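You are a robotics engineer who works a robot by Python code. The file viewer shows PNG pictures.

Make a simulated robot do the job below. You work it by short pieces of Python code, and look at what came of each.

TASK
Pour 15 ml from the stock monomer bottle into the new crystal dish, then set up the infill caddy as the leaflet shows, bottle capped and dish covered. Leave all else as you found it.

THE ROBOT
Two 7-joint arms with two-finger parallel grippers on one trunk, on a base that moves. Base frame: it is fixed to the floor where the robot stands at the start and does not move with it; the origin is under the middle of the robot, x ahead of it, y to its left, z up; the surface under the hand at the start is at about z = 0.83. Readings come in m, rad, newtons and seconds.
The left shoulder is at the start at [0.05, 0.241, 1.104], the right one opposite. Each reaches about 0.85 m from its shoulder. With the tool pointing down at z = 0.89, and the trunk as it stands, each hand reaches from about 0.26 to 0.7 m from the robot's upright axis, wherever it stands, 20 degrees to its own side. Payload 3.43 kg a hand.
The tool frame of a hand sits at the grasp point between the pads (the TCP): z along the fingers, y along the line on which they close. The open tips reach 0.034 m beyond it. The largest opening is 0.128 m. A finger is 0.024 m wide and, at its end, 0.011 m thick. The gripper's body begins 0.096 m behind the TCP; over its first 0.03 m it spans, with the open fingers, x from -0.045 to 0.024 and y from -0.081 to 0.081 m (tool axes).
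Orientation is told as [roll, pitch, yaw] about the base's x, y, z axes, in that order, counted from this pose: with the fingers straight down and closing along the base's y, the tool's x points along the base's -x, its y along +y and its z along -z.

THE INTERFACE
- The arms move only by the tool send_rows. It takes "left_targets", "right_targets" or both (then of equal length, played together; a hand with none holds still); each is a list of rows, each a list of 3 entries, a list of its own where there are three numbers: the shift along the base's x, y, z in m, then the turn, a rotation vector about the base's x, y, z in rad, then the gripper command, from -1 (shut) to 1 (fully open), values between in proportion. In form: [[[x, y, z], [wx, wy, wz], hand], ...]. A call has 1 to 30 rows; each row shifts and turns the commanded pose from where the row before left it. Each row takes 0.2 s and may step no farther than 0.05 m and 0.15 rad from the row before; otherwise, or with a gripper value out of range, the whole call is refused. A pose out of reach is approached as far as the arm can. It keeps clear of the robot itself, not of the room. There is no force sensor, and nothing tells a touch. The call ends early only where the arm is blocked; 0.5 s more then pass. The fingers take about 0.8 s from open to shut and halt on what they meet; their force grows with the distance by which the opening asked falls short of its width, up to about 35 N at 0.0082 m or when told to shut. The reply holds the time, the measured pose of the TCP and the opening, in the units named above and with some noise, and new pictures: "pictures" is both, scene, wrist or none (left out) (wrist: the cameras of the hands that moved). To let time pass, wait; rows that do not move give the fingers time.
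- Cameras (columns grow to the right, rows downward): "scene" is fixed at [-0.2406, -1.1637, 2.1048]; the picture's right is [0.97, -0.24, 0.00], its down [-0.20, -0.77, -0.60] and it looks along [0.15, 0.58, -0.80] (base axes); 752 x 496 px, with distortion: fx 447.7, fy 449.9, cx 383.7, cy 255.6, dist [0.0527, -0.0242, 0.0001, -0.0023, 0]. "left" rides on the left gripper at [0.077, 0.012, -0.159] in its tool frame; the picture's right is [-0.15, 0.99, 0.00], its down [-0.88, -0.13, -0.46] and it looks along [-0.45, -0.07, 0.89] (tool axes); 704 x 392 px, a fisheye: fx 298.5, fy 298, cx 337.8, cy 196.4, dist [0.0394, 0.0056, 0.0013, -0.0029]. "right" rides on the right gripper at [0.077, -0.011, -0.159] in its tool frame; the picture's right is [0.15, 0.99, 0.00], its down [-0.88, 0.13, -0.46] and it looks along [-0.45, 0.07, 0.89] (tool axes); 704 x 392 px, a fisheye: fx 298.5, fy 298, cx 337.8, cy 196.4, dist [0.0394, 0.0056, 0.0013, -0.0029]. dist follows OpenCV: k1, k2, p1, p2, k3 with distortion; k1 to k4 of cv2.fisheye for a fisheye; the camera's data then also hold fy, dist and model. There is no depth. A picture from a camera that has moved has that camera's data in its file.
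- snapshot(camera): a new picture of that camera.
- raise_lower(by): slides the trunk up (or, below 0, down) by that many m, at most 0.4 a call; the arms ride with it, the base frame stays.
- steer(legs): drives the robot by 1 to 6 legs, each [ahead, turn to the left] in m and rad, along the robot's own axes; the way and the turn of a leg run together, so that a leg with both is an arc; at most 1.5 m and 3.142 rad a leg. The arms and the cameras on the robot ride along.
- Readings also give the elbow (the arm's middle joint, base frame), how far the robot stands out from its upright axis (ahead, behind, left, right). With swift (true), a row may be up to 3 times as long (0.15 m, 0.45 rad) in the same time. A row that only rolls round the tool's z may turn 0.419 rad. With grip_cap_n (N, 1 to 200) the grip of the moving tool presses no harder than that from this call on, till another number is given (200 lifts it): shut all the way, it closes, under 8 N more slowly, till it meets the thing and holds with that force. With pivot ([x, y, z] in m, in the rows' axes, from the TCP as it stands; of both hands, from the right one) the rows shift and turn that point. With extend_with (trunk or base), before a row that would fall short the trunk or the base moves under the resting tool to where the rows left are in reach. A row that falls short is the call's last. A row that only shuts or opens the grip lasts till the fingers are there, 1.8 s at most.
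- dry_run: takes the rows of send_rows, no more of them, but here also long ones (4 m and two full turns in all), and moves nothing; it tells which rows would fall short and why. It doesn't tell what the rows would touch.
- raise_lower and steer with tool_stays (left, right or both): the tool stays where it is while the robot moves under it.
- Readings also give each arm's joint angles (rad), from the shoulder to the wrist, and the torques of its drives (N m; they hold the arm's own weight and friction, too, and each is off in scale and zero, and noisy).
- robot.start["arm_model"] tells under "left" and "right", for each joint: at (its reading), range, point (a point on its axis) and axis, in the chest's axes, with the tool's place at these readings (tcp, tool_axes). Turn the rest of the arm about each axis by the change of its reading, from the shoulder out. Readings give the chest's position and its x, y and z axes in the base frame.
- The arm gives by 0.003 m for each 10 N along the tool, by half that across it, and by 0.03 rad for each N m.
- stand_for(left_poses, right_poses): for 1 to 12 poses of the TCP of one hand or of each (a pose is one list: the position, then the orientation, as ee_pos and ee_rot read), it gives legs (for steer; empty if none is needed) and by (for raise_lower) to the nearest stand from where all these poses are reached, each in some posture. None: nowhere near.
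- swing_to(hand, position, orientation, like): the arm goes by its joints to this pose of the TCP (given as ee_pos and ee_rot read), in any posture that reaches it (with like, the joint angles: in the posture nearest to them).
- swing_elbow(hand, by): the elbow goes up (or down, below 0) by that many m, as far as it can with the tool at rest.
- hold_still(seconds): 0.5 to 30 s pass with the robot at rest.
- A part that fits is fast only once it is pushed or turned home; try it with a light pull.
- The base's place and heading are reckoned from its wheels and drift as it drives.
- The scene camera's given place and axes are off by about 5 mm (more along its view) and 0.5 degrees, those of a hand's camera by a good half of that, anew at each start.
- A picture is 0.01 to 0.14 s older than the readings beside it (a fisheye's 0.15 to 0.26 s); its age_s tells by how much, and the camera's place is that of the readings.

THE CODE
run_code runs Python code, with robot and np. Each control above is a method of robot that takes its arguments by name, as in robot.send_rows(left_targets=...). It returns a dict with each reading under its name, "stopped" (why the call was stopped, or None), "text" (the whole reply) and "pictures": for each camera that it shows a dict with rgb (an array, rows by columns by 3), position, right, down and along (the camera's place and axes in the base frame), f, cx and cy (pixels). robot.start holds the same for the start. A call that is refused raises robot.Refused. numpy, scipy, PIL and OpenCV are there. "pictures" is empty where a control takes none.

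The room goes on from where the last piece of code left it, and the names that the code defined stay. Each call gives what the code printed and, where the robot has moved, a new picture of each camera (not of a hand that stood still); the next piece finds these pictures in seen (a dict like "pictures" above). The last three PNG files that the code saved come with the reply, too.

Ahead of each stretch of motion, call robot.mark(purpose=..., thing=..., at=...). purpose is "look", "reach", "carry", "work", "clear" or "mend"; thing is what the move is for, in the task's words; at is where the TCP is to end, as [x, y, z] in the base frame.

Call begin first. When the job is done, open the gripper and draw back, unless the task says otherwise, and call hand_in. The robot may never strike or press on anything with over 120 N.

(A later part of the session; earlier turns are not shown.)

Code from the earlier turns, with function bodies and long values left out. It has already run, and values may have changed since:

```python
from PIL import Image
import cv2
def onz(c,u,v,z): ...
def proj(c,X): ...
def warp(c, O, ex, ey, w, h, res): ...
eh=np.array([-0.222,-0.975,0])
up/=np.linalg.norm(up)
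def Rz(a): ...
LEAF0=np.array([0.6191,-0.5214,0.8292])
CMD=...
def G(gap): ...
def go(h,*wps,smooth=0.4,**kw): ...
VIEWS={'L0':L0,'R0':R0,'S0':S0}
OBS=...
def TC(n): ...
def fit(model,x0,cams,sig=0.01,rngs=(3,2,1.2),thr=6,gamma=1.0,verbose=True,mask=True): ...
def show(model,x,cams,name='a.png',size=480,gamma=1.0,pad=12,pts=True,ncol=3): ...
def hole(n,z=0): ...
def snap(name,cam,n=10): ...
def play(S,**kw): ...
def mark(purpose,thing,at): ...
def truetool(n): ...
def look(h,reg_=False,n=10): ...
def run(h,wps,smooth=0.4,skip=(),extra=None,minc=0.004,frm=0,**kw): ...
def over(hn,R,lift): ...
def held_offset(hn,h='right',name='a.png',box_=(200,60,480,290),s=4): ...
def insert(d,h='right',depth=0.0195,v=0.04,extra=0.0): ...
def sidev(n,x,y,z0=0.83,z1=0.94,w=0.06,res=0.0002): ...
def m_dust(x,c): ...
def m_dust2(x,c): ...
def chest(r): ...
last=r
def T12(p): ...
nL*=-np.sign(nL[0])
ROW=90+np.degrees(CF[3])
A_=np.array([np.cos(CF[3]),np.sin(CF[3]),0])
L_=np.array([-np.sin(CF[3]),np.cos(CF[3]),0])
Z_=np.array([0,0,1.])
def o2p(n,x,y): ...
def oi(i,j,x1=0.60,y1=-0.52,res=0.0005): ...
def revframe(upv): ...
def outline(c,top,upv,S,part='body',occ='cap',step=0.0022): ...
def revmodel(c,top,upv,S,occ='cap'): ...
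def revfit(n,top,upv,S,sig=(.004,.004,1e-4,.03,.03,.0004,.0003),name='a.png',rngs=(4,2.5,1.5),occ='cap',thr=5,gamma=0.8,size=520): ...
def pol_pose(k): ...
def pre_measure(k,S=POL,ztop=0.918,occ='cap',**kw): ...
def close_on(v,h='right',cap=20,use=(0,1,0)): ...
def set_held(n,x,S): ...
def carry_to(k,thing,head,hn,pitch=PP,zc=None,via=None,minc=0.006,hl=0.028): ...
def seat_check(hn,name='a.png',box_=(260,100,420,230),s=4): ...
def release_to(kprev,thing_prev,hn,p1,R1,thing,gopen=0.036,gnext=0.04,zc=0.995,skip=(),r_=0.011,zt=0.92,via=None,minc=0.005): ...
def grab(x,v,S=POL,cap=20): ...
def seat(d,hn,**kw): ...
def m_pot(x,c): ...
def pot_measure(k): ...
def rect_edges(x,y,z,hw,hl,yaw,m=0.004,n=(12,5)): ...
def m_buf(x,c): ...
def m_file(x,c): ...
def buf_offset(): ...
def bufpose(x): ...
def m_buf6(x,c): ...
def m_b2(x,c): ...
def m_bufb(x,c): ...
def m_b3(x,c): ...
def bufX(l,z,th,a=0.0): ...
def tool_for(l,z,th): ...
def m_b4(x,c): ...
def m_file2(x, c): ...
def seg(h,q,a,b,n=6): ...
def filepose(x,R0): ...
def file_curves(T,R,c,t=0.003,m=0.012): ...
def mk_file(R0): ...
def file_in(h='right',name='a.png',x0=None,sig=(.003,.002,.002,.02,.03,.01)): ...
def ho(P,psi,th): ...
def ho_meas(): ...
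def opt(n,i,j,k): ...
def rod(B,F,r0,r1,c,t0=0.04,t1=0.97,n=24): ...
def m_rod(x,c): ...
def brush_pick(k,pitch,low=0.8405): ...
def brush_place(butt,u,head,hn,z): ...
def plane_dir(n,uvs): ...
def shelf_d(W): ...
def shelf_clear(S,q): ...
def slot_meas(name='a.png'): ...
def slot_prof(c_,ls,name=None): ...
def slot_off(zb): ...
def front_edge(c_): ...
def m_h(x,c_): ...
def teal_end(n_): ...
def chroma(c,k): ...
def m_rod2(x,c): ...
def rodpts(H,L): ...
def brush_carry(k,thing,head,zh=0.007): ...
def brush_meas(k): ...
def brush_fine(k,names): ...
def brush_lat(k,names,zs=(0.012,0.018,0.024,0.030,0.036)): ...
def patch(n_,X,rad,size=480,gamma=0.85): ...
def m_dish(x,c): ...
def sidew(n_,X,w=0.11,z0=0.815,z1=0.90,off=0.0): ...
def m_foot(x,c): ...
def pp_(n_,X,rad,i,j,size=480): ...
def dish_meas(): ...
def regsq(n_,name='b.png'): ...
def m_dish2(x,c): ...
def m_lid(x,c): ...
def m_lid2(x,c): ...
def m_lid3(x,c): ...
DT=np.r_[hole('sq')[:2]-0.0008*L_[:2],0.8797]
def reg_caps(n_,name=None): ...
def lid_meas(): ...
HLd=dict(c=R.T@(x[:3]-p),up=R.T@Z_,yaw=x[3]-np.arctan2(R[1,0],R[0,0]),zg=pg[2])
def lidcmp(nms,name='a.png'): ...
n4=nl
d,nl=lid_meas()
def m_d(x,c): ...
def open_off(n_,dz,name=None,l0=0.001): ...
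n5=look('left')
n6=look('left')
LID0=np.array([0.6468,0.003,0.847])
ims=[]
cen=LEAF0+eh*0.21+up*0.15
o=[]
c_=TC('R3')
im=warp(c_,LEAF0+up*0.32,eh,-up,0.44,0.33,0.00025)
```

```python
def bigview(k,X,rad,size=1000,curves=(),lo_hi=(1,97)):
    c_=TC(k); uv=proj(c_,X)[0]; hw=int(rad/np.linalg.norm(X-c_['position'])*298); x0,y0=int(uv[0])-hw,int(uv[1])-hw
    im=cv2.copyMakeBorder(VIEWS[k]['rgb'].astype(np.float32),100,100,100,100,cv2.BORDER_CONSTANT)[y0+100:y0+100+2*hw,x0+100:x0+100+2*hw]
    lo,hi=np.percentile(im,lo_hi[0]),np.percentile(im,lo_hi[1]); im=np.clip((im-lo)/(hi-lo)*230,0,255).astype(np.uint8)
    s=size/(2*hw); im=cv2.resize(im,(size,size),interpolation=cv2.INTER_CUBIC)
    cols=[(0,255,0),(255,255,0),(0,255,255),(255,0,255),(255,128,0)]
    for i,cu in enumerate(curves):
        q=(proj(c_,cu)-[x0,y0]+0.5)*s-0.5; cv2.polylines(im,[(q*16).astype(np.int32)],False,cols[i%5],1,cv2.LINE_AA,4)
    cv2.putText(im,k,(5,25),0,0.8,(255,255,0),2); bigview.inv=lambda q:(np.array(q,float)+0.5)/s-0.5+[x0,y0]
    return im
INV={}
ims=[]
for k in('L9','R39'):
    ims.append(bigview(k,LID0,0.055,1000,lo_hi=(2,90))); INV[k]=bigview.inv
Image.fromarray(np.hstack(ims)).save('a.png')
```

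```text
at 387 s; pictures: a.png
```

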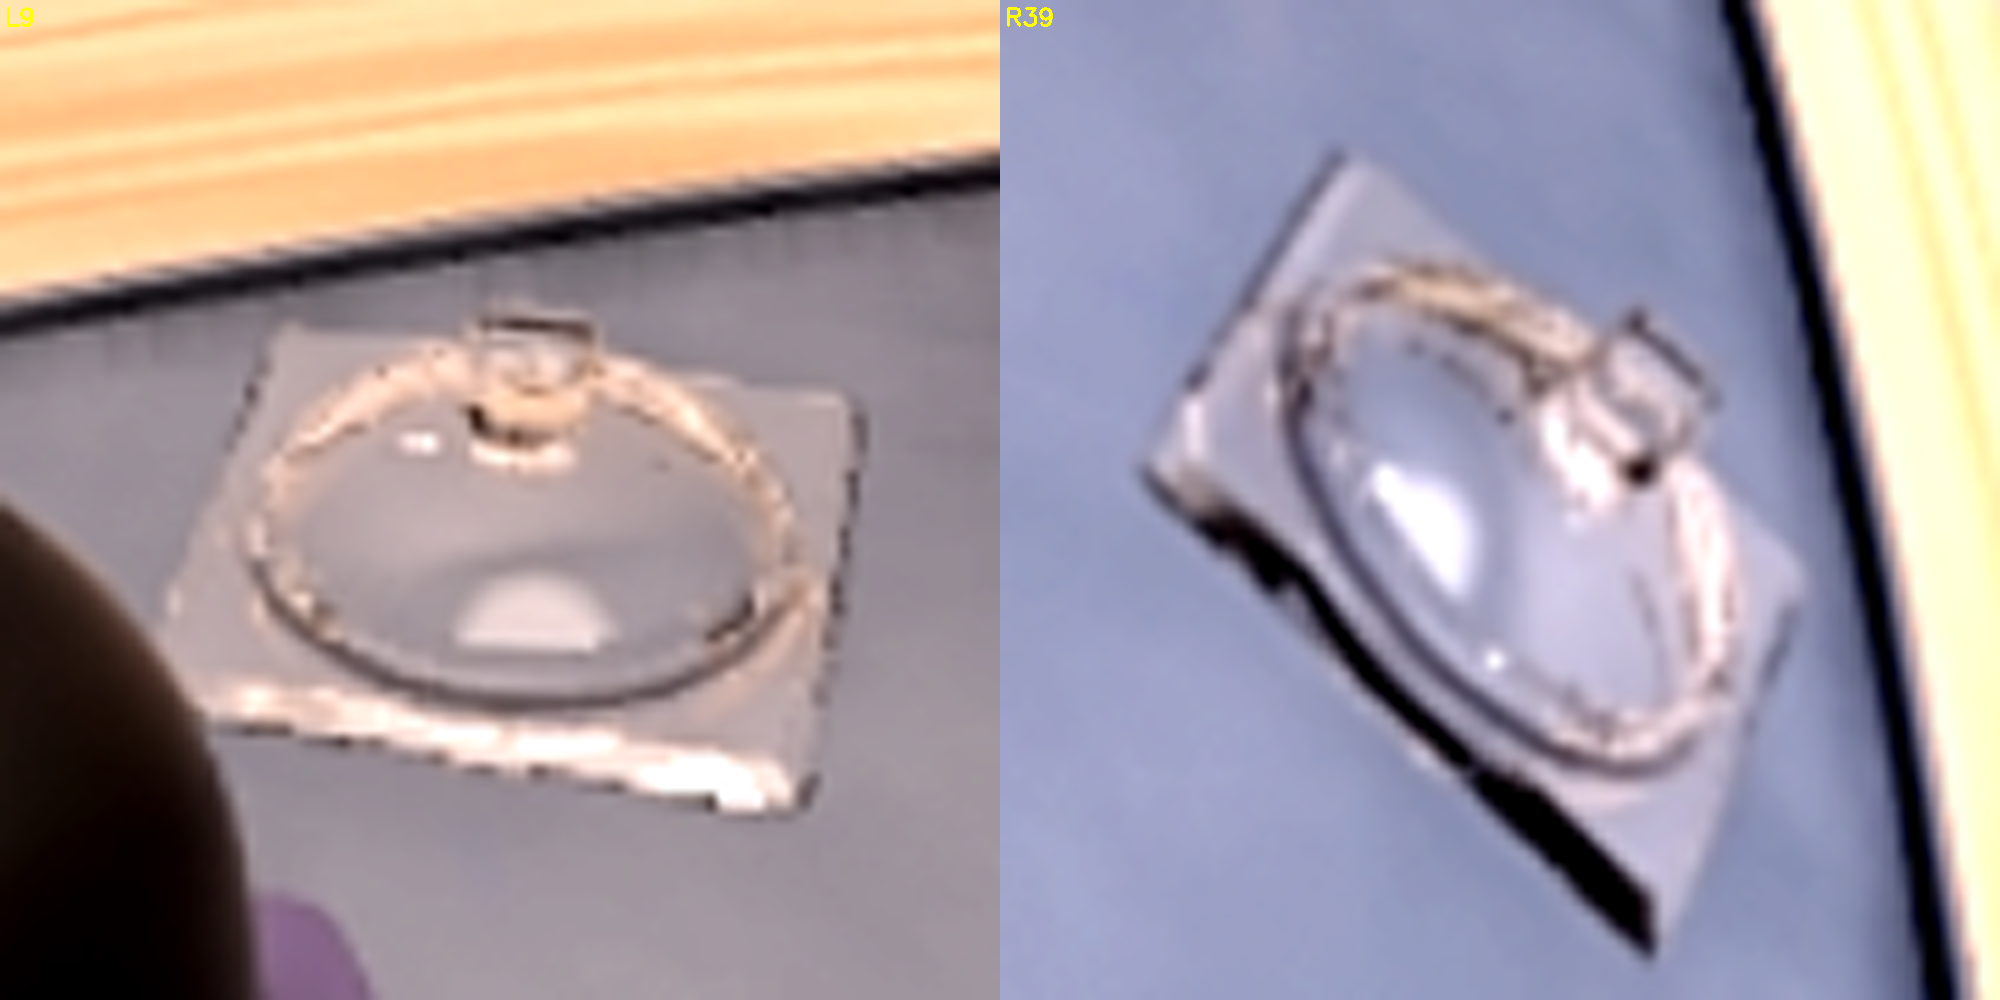

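```python
def a_off(n_,dz,name=None):
    c_=TC(n_); p,R=truetool(n_); C=p+R@HLd['c']; zc=C[2]-dz-0.006
    def m_e(x,c): 
        o=np.array([C[0],C[1],zc]); e1=Rz(x[2])@A_; e2=Rz(x[2])@L_
        return [o+e1*(x[0]-x[1])+e2*np.linspace(-0.008,0.026,30)[:,None], o+e1*(x[0]+x[1])+e2*np.linspace(-0.028,0.026,30)[:,None]]
    xe=fit(m_e,[0.0005,0.036,0],[c_],sig=[.004,.002,.02],rngs=(3,1.5,1.2),verbose=False); print(n_,'dish - lid a: %.2f half %.2f yaw %.2f'%(xe[0]*1e3,xe[1]*1e3,np.degrees(xe[2])))
    if name: show(m_e,xe,[c_],name,size=900,pad=12)
    return xe
for n_,dz in ((n4,0.0155),(nl,0.008),(n5,0.0085)): a_off(n_,dz)
a_off(n6,0.008,'a.png')
```

```text
L141 dish - lid a: 1.13 half 35.20 yaw -1.85
L143 dish - lid a: -0.88 half 37.35 yaw 0.31
L145 dish - lid a: -1.51 half 36.82 yaw 0.21
L146 dish - lid a: -0.16 half 37.23 yaw 0.60
at 387 s; pictures: a.png
```

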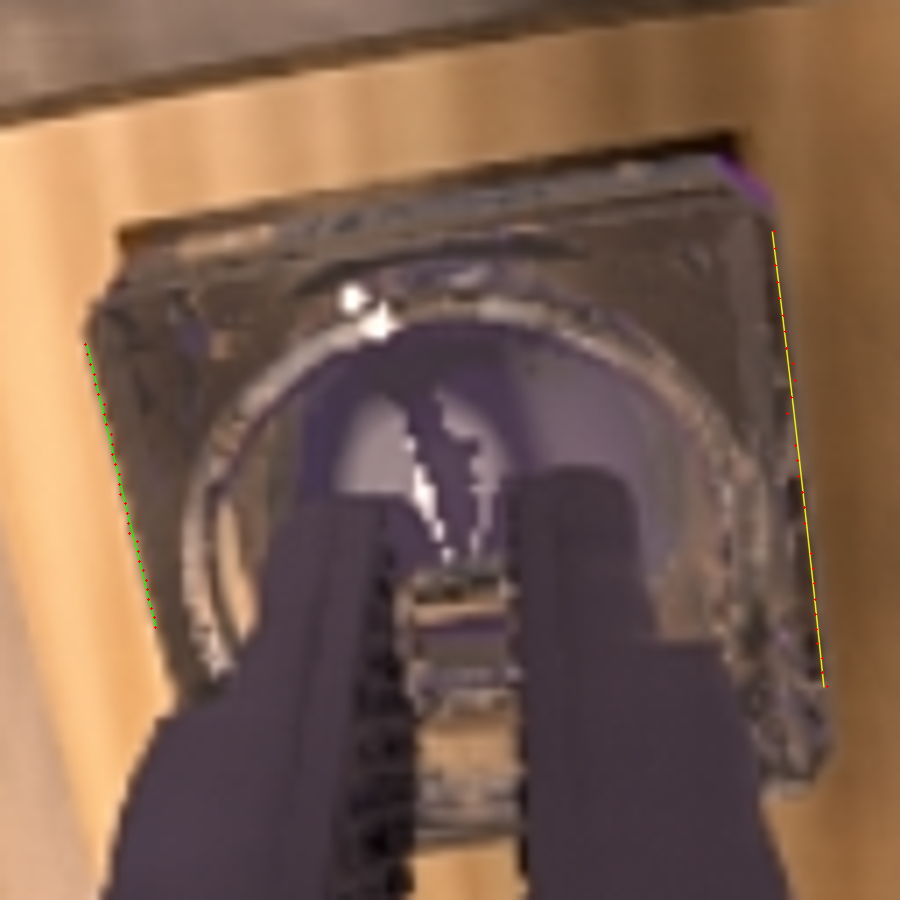

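```python
p1=CMD['left'][0]-L_*0.0006-A_*0.0004; p1[2]=0.9332; p2=p1-L_*0.0016
r=go('left',dict(p=p1,v=0.008),dict(p=p2,v=0.003),smooth=0.2)
print(r['left_joint torques'])
def lidstate(name='a.png'):
    n_=look('left'); reg_caps(n_); p,R=truetool(n_); C=p+R@HLd['c']; dz=C[2]-DT[2]; print('dz %.1f'%(dz*1e3)); dz-=0.0005
    c_=TC(n_); zc=C[2]-dz-(0.8797-0.859)
    def m_e(x,c): return [np.array([C[0],C[1],zc])+L_*x[0]+A_*np.linspace(-0.03,0.03,30)[:,None]]
    xe=fit(m_e,[(hole('sq')-C)@L_+0.0499],[c_],sig=[.004],rngs=(3,1.5),verbose=False); print('dish - lid l: %.1f'%(xe[0]*1e3-50.5))
    a_off(n_,dz,name); return n_
n7=lidstate()
```

```text
left t 388.6 pos [ 0.4218 -0.2552  0.9349] err [-1.0042 -0.4629  1.7   ] roterr [ 0.001  -0.0044 -0.0027] gap 0.0113 q [ 1.75  0.5  -1.56  1.86  1.74 -1.62 -0.24] elb [0.4  0.04 1.15]
[11.88, -0.48, 6.11, -0.79, 0.37, 0.24, 0.14]
fit [0.0024 0.0003 0.0005] +- [0.2 0.1 0.3] n [79] med px 0.24
dz 7.3
dish - lid l: 1.0
L147 dish - lid a: -0.68 half 37.01 yaw 1.77
at 389 s; pictures: scene, a.png
```

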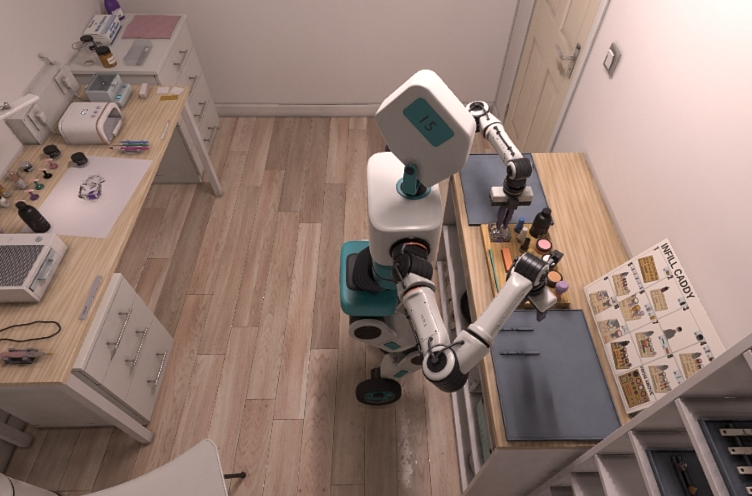

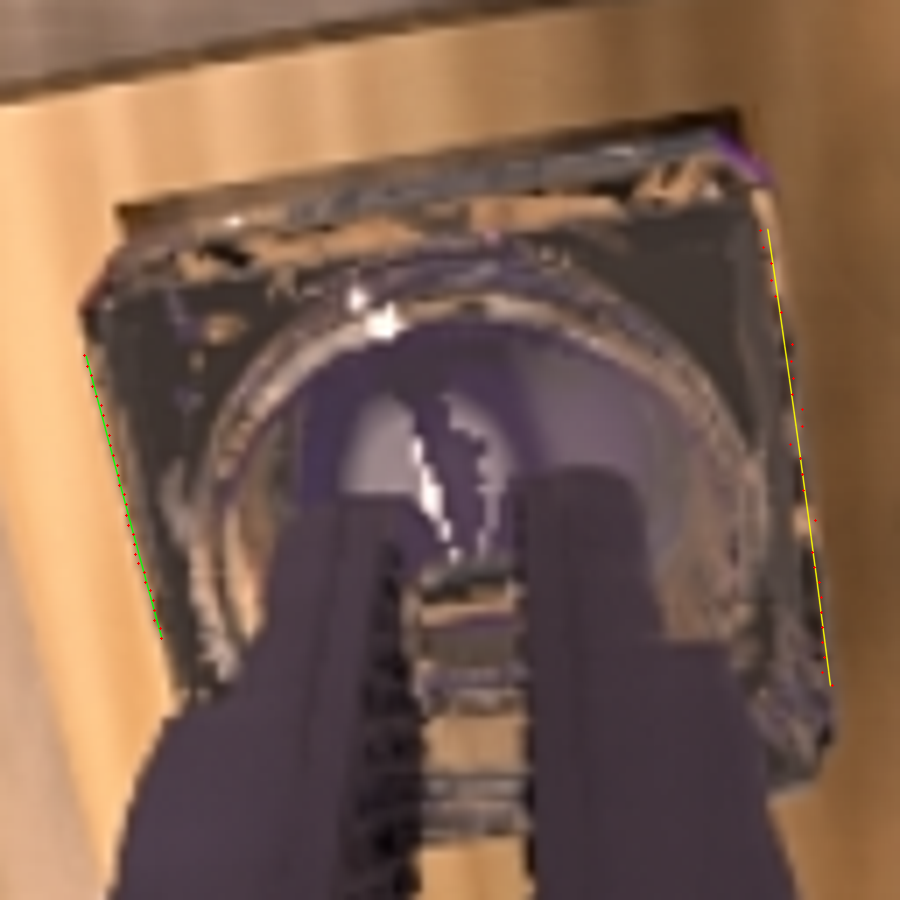

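```python
p1=CMD['left'][0]+L_*0.0003; p1[2]=0.9305
r=go('left',dict(p=p1,v=0.006),smooth=0.2)
print(r['left_joint torques'])
n8=lidstate()
```

```text
left t 389.6 pos [ 0.4208 -0.2566  0.9335] err [-2.0748 -2.1545  3.    ] roterr [-0.0019 -0.0036 -0.0027] gap 0.0113 q [ 1.75  0.5  -1.56  1.87  1.74 -1.61 -0.24] elb [0.4  0.05 1.15]
[9.93, -1.18, 3.96, -1.84, -0.38, 0.28, 0.07]
fit [ 0.0035 -0.0006  0.0009] +- [0.2 0.1 0.2] n [79] med px 0.21
dz 7.0
dish - lid l: 0.7
L148 dish - lid a: -0.73 half 37.30 yaw 0.80
at 390 s; pictures: scene, a.png
```

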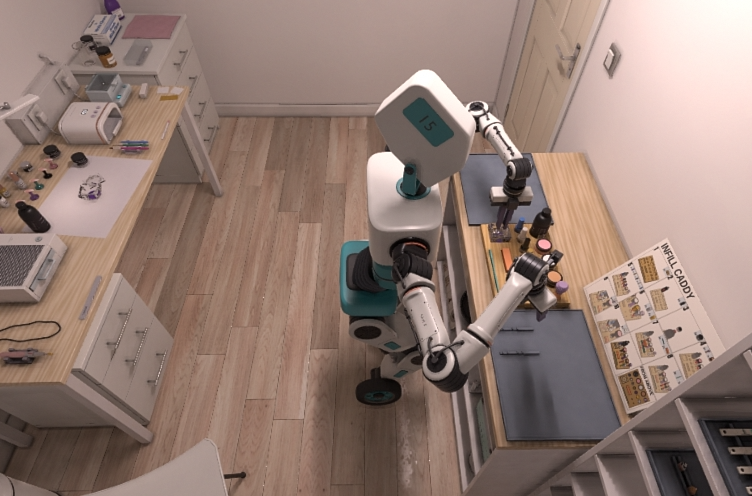

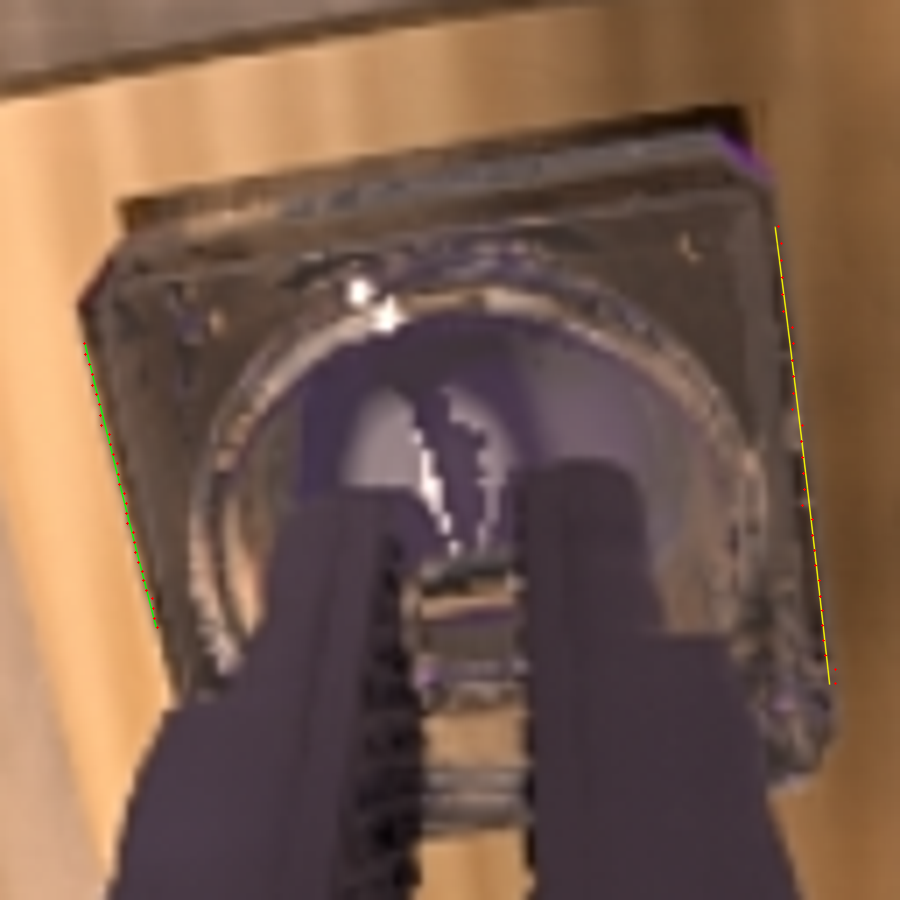

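```python
def m_sil(x,c):
    # x: cx,cy,zmid,yaw,half,thick ; silhouette edges of a box
    e1=np.array([np.cos(x[3]),np.sin(x[3]),0]); e2=np.array([-e1[1],e1[0],0]); o=np.array([x[0],x[1],x[2]]); out=[]
    for n,t in((e1,e2),(e2,e1),(-e1,e2),(-e2,e1)):
        facing=(c['position']-(o+n*x[4]))@n>0
        out.append(o+n*x[4]+Z_*(-x[5]/2 if facing else x[5]/2)+t*np.linspace(-0.029,0.029,24)[:,None])
    return out
c_=TC('L127'); x0=fit(m_lid3,[0.6468,0.003,0.846,np.radians(ROW)-0.3],[c_],sig=[.004,.004,.0003,.5],rngs=(8,5,3,1.5)); show(m_lid3,x0,[c_],'c.png',size=500)
for k,pts in (('L9',[(285,325),(865,400),(805,815)]),('R39',[(340,148),(140,468),(655,962),(805,580)])):
    c_=TC(k); P=[onz(c_,INV[k](q),0.844) for q in pts]; print(k,np.array(P).reshape(-1,3)[:,:2].round(4).tolist())
```

```text
fit [0.6459 0.0035 0.846  0.8403] +- [0.1 0.1 0.3 7.6] n [56] med px 0.34
Traceback (most recent call last):
  File "code224", line 11, in <module>
    c_=TC(k); P=[onz(c_,INV[k](q),0.844) for q in pts]; print(k,np.array(P).reshape(-1,3)[:,:2].round(4).tolist())
                 ~~~^^^^^^^^^^^^^^^^^^^^
TypeError: onz() missing 1 required positional argument: 'z'
at 390 s; pictures: c.png
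```

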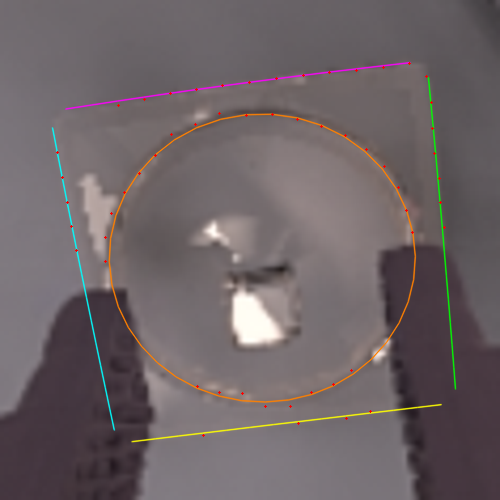

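```python
ims=[]
for k in ('L9','R39','R40','L8','R4'):
    c_=TC(k)
    xs=fit(m_sil,[0.6459,0.0035,0.845,0.84,0.0339,0.004],[c_],sig=[.004,.004,.0002,.03,.0006,.004],rngs=(3,2,1.2),thr=4,mask=k in('L8','R4'))
    ims.append(show(m_sil,xs,[c_],None,size=600,pad=6))
ks=['L9','R39','R4','L8','L127','L128']
xs=fit(m_sil,[0.6459,0.0035,0.845,0.84,0.0339,0.004],[TC(k) for k in ks],sig=[.004,.004,.004,.03,.0006,.004],rngs=(3,2,1.2),thr=4)
ims.append(ims[0]*0); Image.fromarray(np.vstack([np.hstack(ims[:3]),np.hstack(ims[3:])])).save('a.png')
```

```text
fit [0.6441 0.0027 0.845  0.8382 0.0331 0.0017] +- [0.3 0.2 0.2 5.8 0.2 0.5] n [88] med px 0.28
fit [0.6462 0.0025 0.845  0.8576 0.033  0.0023] +- [0.3 0.3 0.2 6.6 0.3 0.5] n [88] med px 0.22
fit [0.6466 0.003  0.845  0.8592 0.0332 0.002 ] +- [0.3 0.3 0.2 6.7 0.3 0.6] n [87] med px 0.24
fit [0.6445 0.0023 0.845  0.8465 0.0338 0.    ] +- [0.3 0.5 0.2 8.4 0.7 1.7] n [51] med px 0.23
fit [0.6433 0.0052 0.845  0.8765 0.0337 0.0008] +- [ 1.   0.4  0.2 32.   0.7  2.8] n [21] med px 0.22
fit [0.6461 0.002  0.8434 0.8558 0.0337 0.0005] +- [0.1 0.1 0.1 3.7 0.1 0.3] n [86, 78, 15, 50, 59, 47] med px 0.47
at 390 s; pictures: a.png
```

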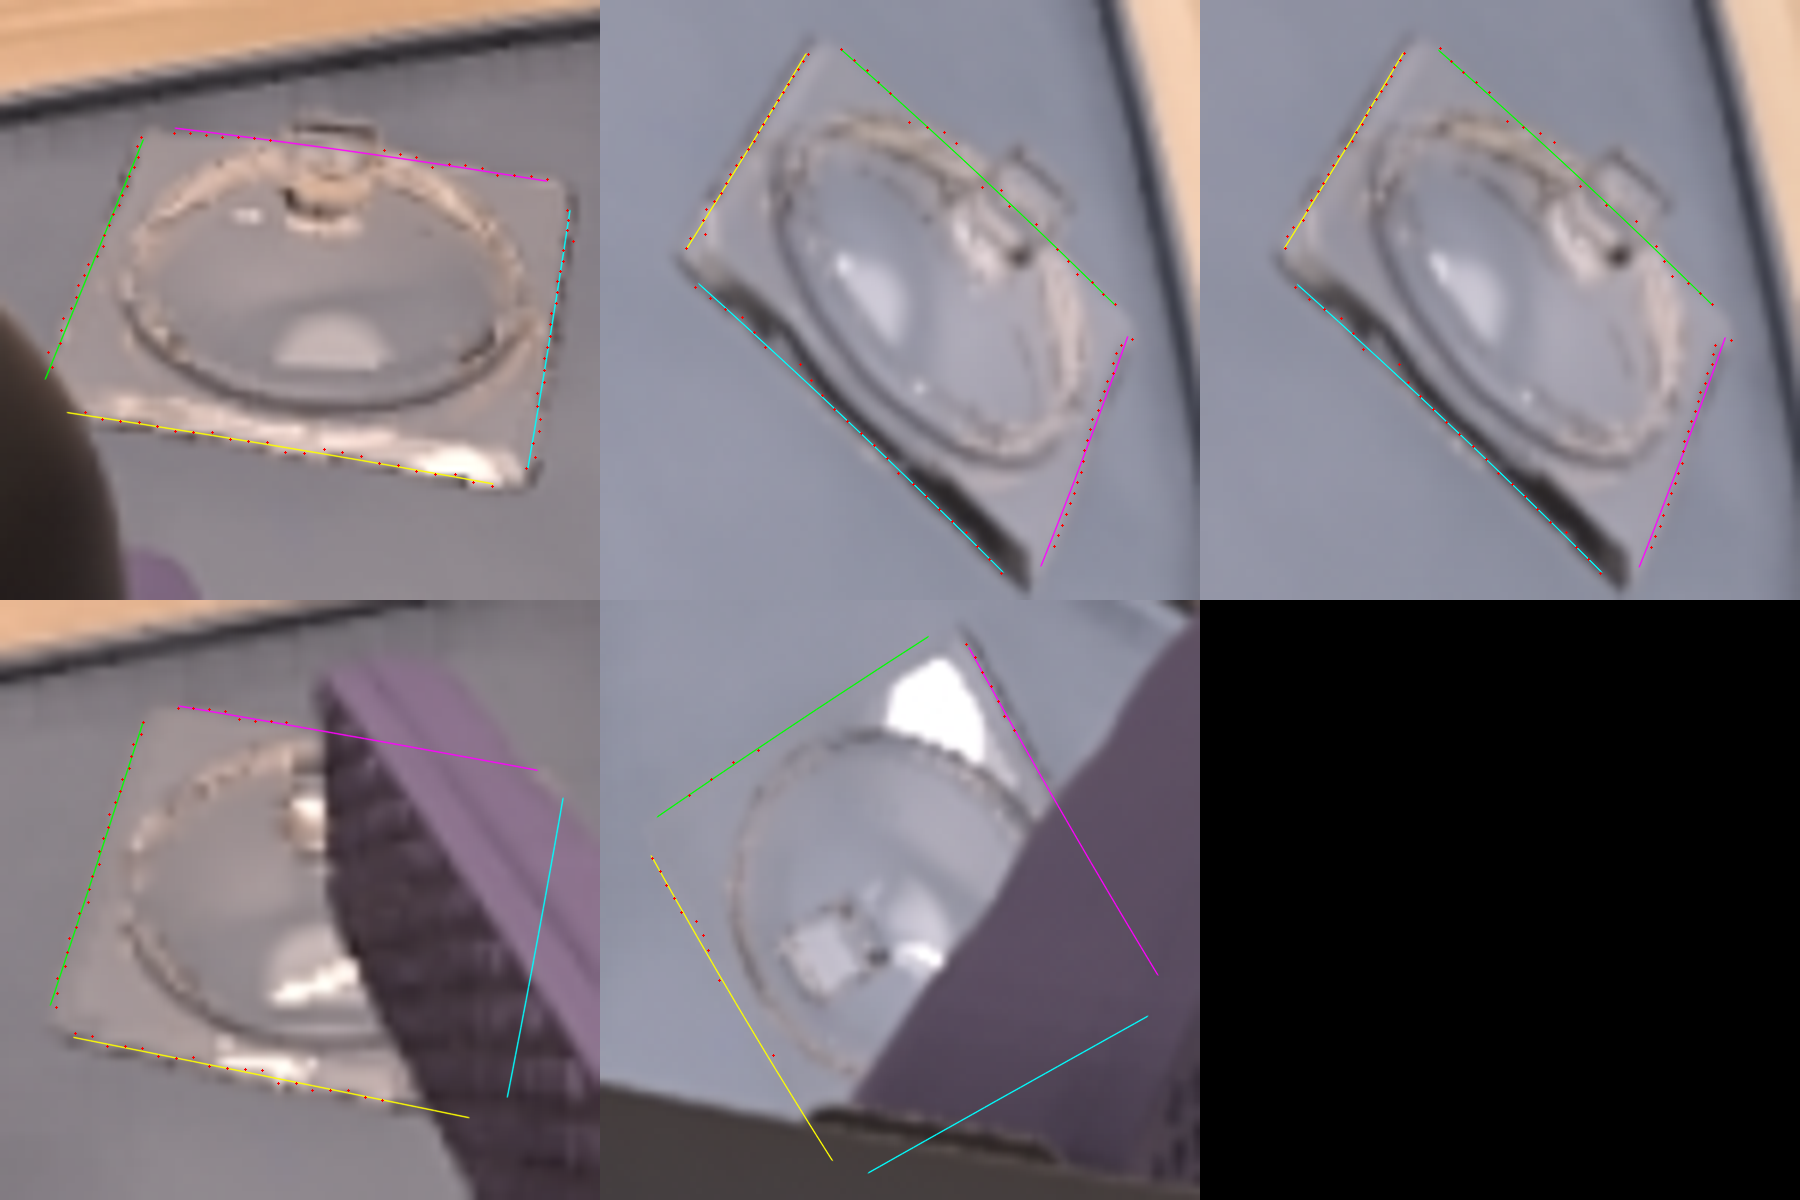

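```python
p1=CMD['left'][0].copy(); p1[2]=0.9325
pe=np.array([0.46,-0.10,1.05])
mark('clear','crystal dish lid',pe)
p2=p1.copy(); p2[2]=0.9335
r=play({'left':[[p1,CMD['left'][1],-1.0],[p1,CMD['left'][1],G(0.02)],[p1,CMD['left'][1],G(0.028)],[p2,CMD['left'][1],G(0.034)],[p2,CMD['left'][1],G(0.04)],[p2,CMD['left'][1],G(0.04)]]})
print(r['left_joint torques'])
n9=lidstate(); lidcmp([n8,n9],'c.png')
```

```text
left t 391.3 pos [ 0.4203 -0.2549  0.9347] err [-2.5748 -0.4545  1.2   ] roterr [-0.0014 -0.0017 -0.0027] gap 0.0405 q [ 1.75  0.5  -1.56  1.86  1.75 -1.62 -0.24] elb [0.4  0.05 1.15]
[12.67, -0.68, 5.98, -1.48, 0.08, -0.02, 0.05]
fit [ 0.0033 -0.0004  0.0009] +- [0.2 0.1 0.3] n [75] med px 0.25
dz 7.7
dish - lid l: 0.7
L149 dish - lid a: -0.70 half 37.33 yaw 0.67
at 391 s; pictures: scene, left, a.png, c.png
```

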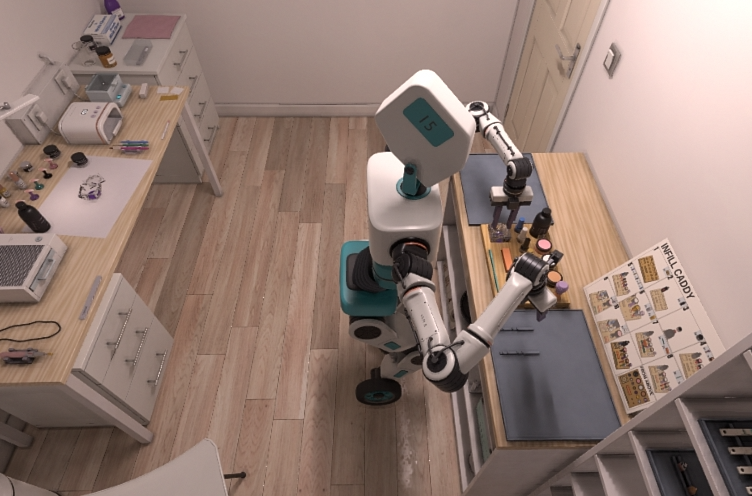

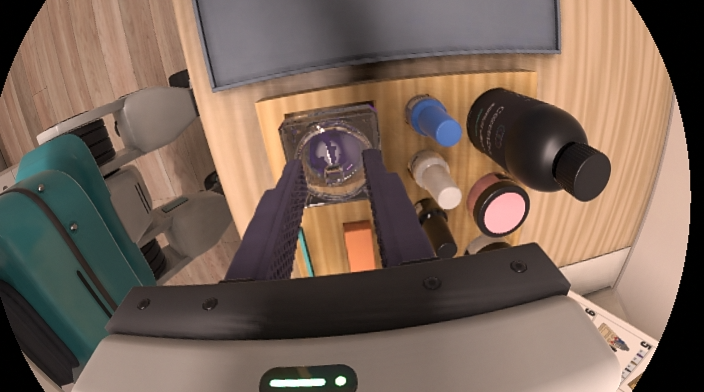

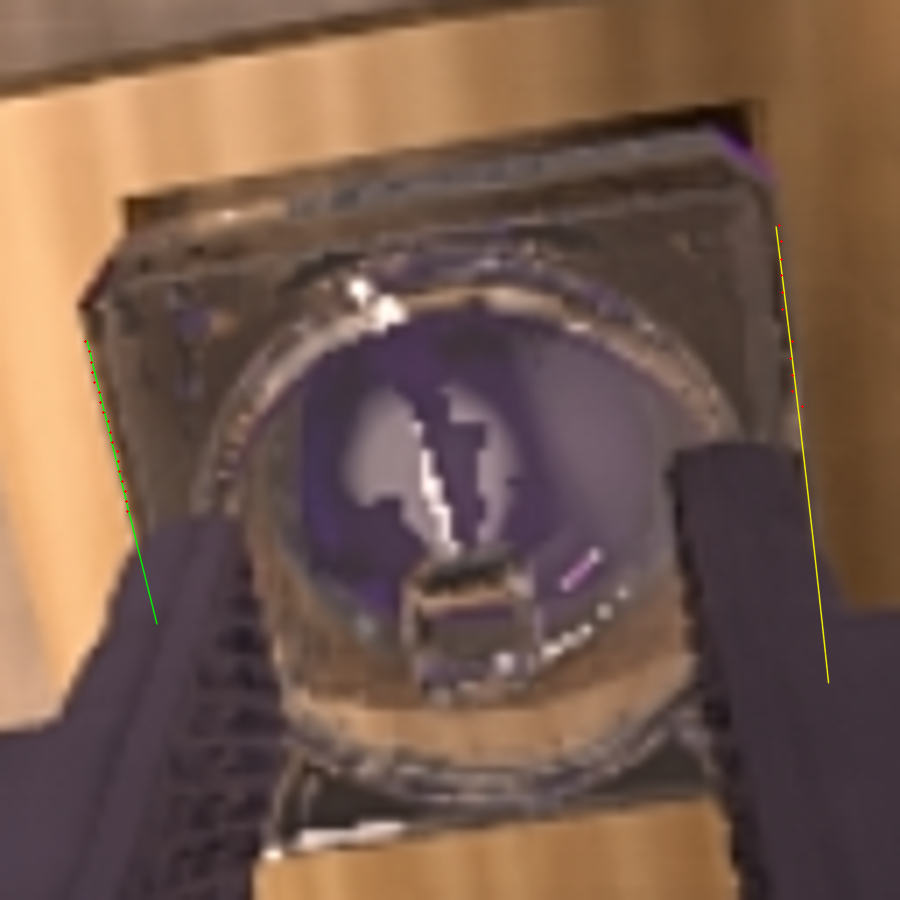

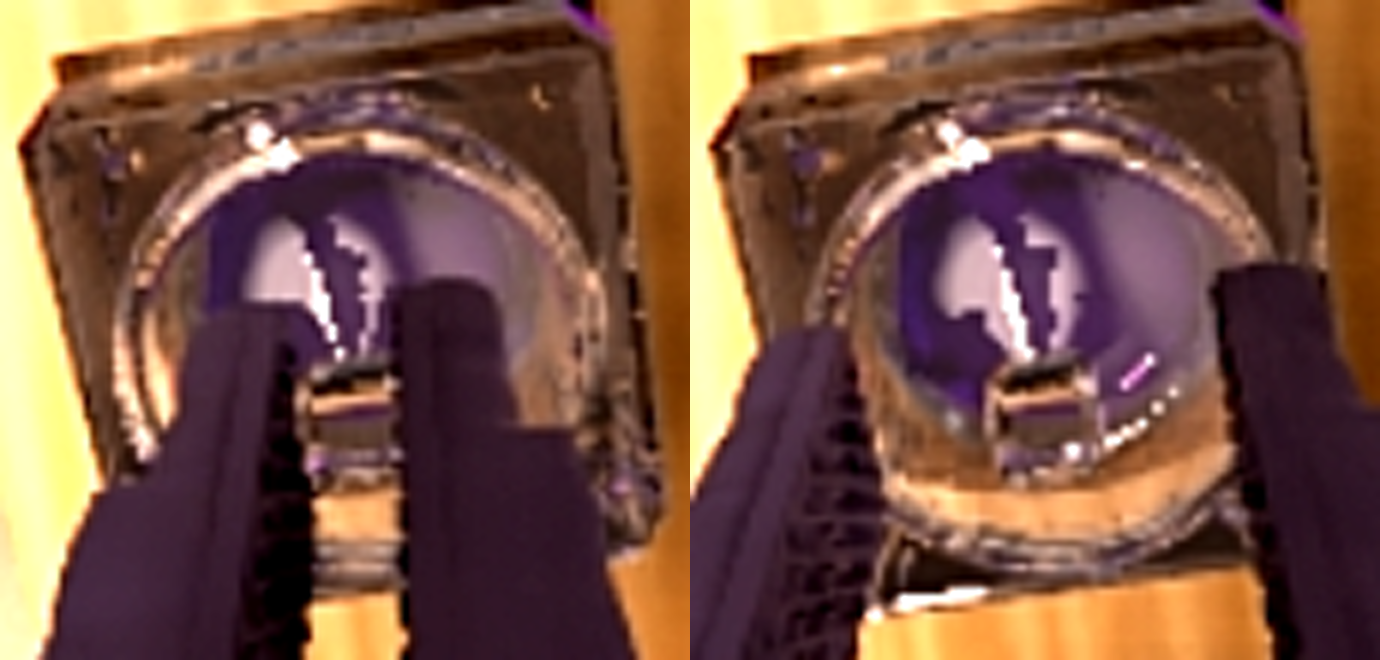

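```python
OBS['dish']=(DT[0],DT[1],0.037,0.886)
p1=CMD['left'][0].copy(); p1[2]=0.985
pe=DT+L_*0.13-A_*0.02; pe[2]=1.06
mark('clear','crystal dish lid',pe)
r=run('left',[dict(p=p1,v=0.09),dict(p=pe,g=G(0.09),v=0.18)],smooth=0.5)
nf=look('left'); snap('S11','scene',10); nr=look('right')
Image.fromarray(np.clip(VIEWS[nf]['rgb'],0,255).astype(np.uint8)).resize((1408,784),Image.BICUBIC).save('a.png')
Image.fromarray(bigview(nf,DT+[0,0,0.005],0.065,900,lo_hi=(0.5,99))).save('b.png')
Image.fromarray(cv2.resize(np.clip(VIEWS['S11']['rgb'][190:330,460:600],0,255).astype(np.uint8),None,fx=7,fy=7,interpolation=cv2.INTER_CUBIC)).save('c.png')
```

```text
left clear: dish 0.017@0, blue 0.029@0, white 0.030@0, black 0.062@0
left t 393.8 pos [ 0.4292 -0.1257  1.0598] err [-2.7175 -1.3446 -0.2   ] roterr [-0.0034 -0.0095 -0.0077] gap 0.0904 q [ 2.    0.85 -1.47  1.9   1.99 -1.87 -0.48] elb [0.34 0.15 1.2 ]
at 394 s; pictures: scene, left, a.png, b.png, c.png
```

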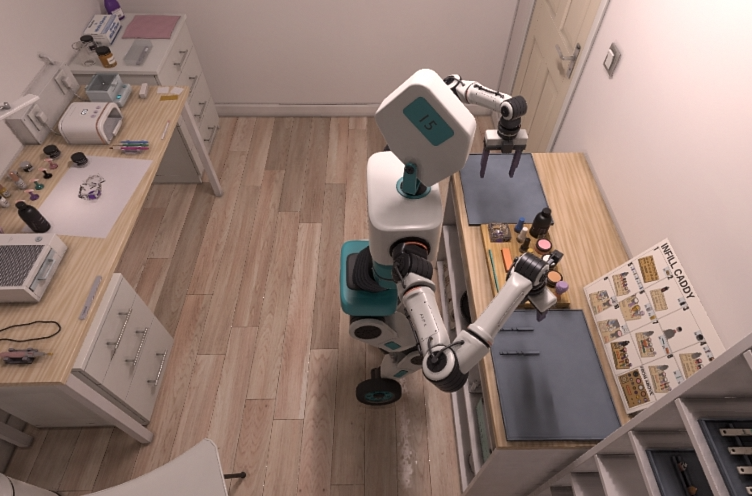

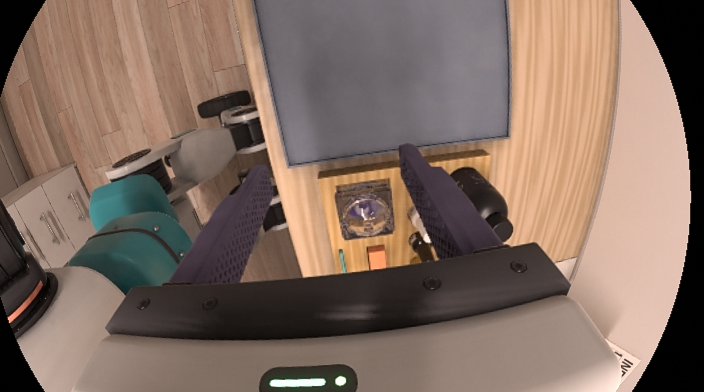

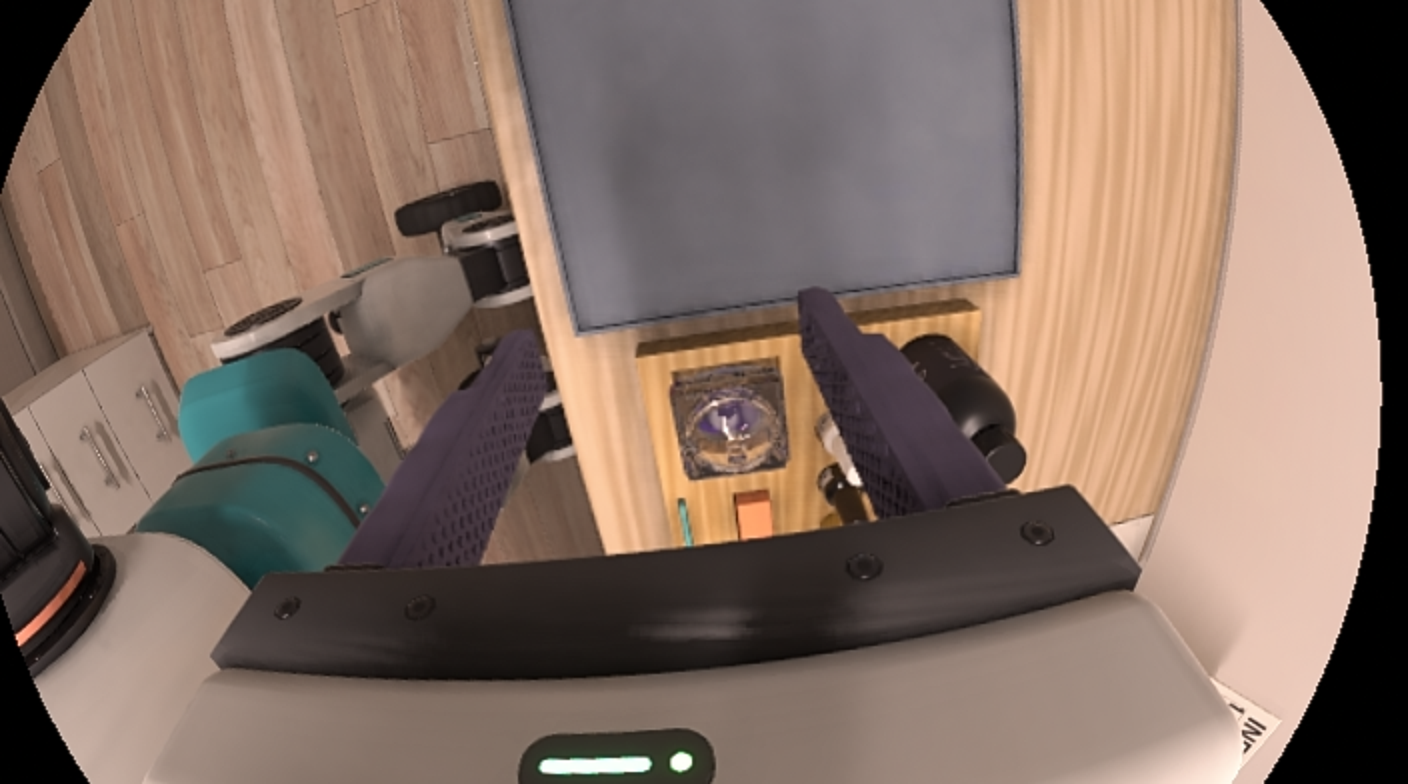

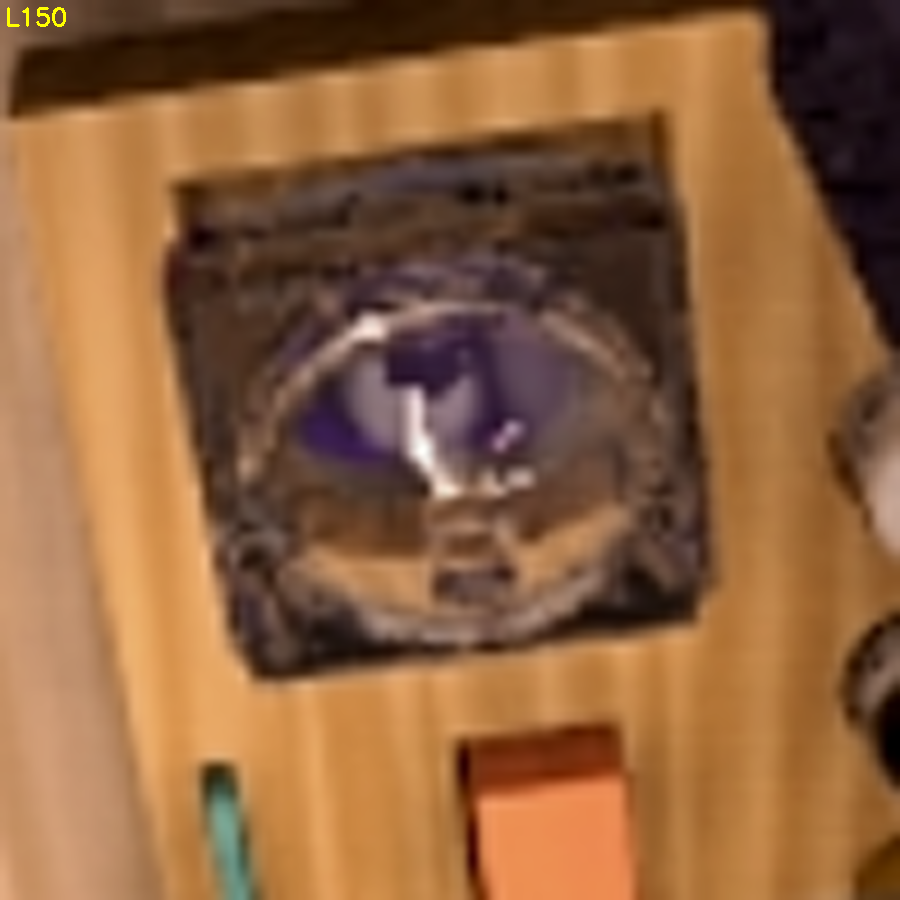

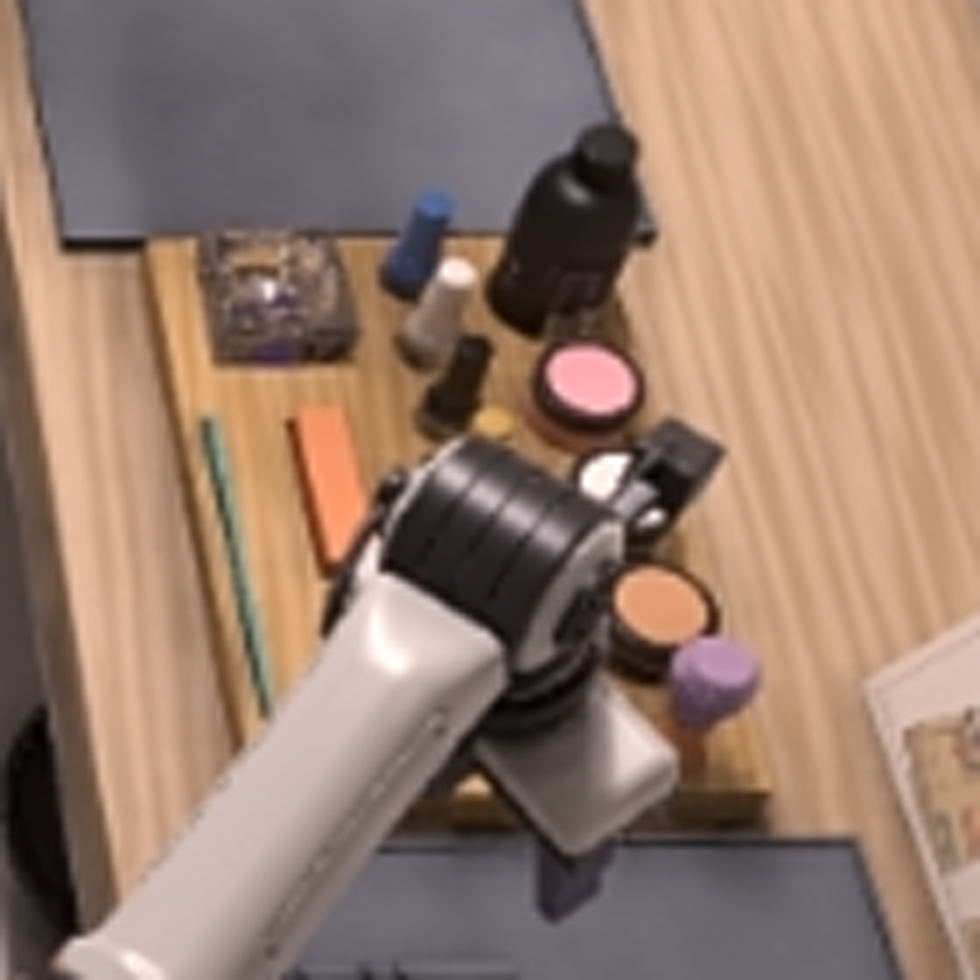

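```python
s0=robot.start['pictures']['scene']['rgb'].astype(np.uint8); s1=np.clip(VIEWS['S11']['rgb'],0,255).astype(np.uint8)
Image.fromarray(cv2.resize(np.vstack([s0,s1]),None,fx=1.7,fy=1.7,interpolation=cv2.INTER_CUBIC)).save('a.png')
Image.fromarray(cv2.resize(np.clip(VIEWS[nr]['rgb'][0:170,50:400],0,255).astype(np.uint8),None,fx=4,fy=4,interpolation=cv2.INTER_CUBIC)).save('b.png')
print(last['left_finger_gap'],last['right_finger_gap'],last['right_ee_pos'],last['left_ee_pos'])
```

```text
0.0904 0.0597 [0.306, -0.6497, 1.0503] [0.4292, -0.1257, 1.0598]
at 394 s; pictures: a.png, b.png
```

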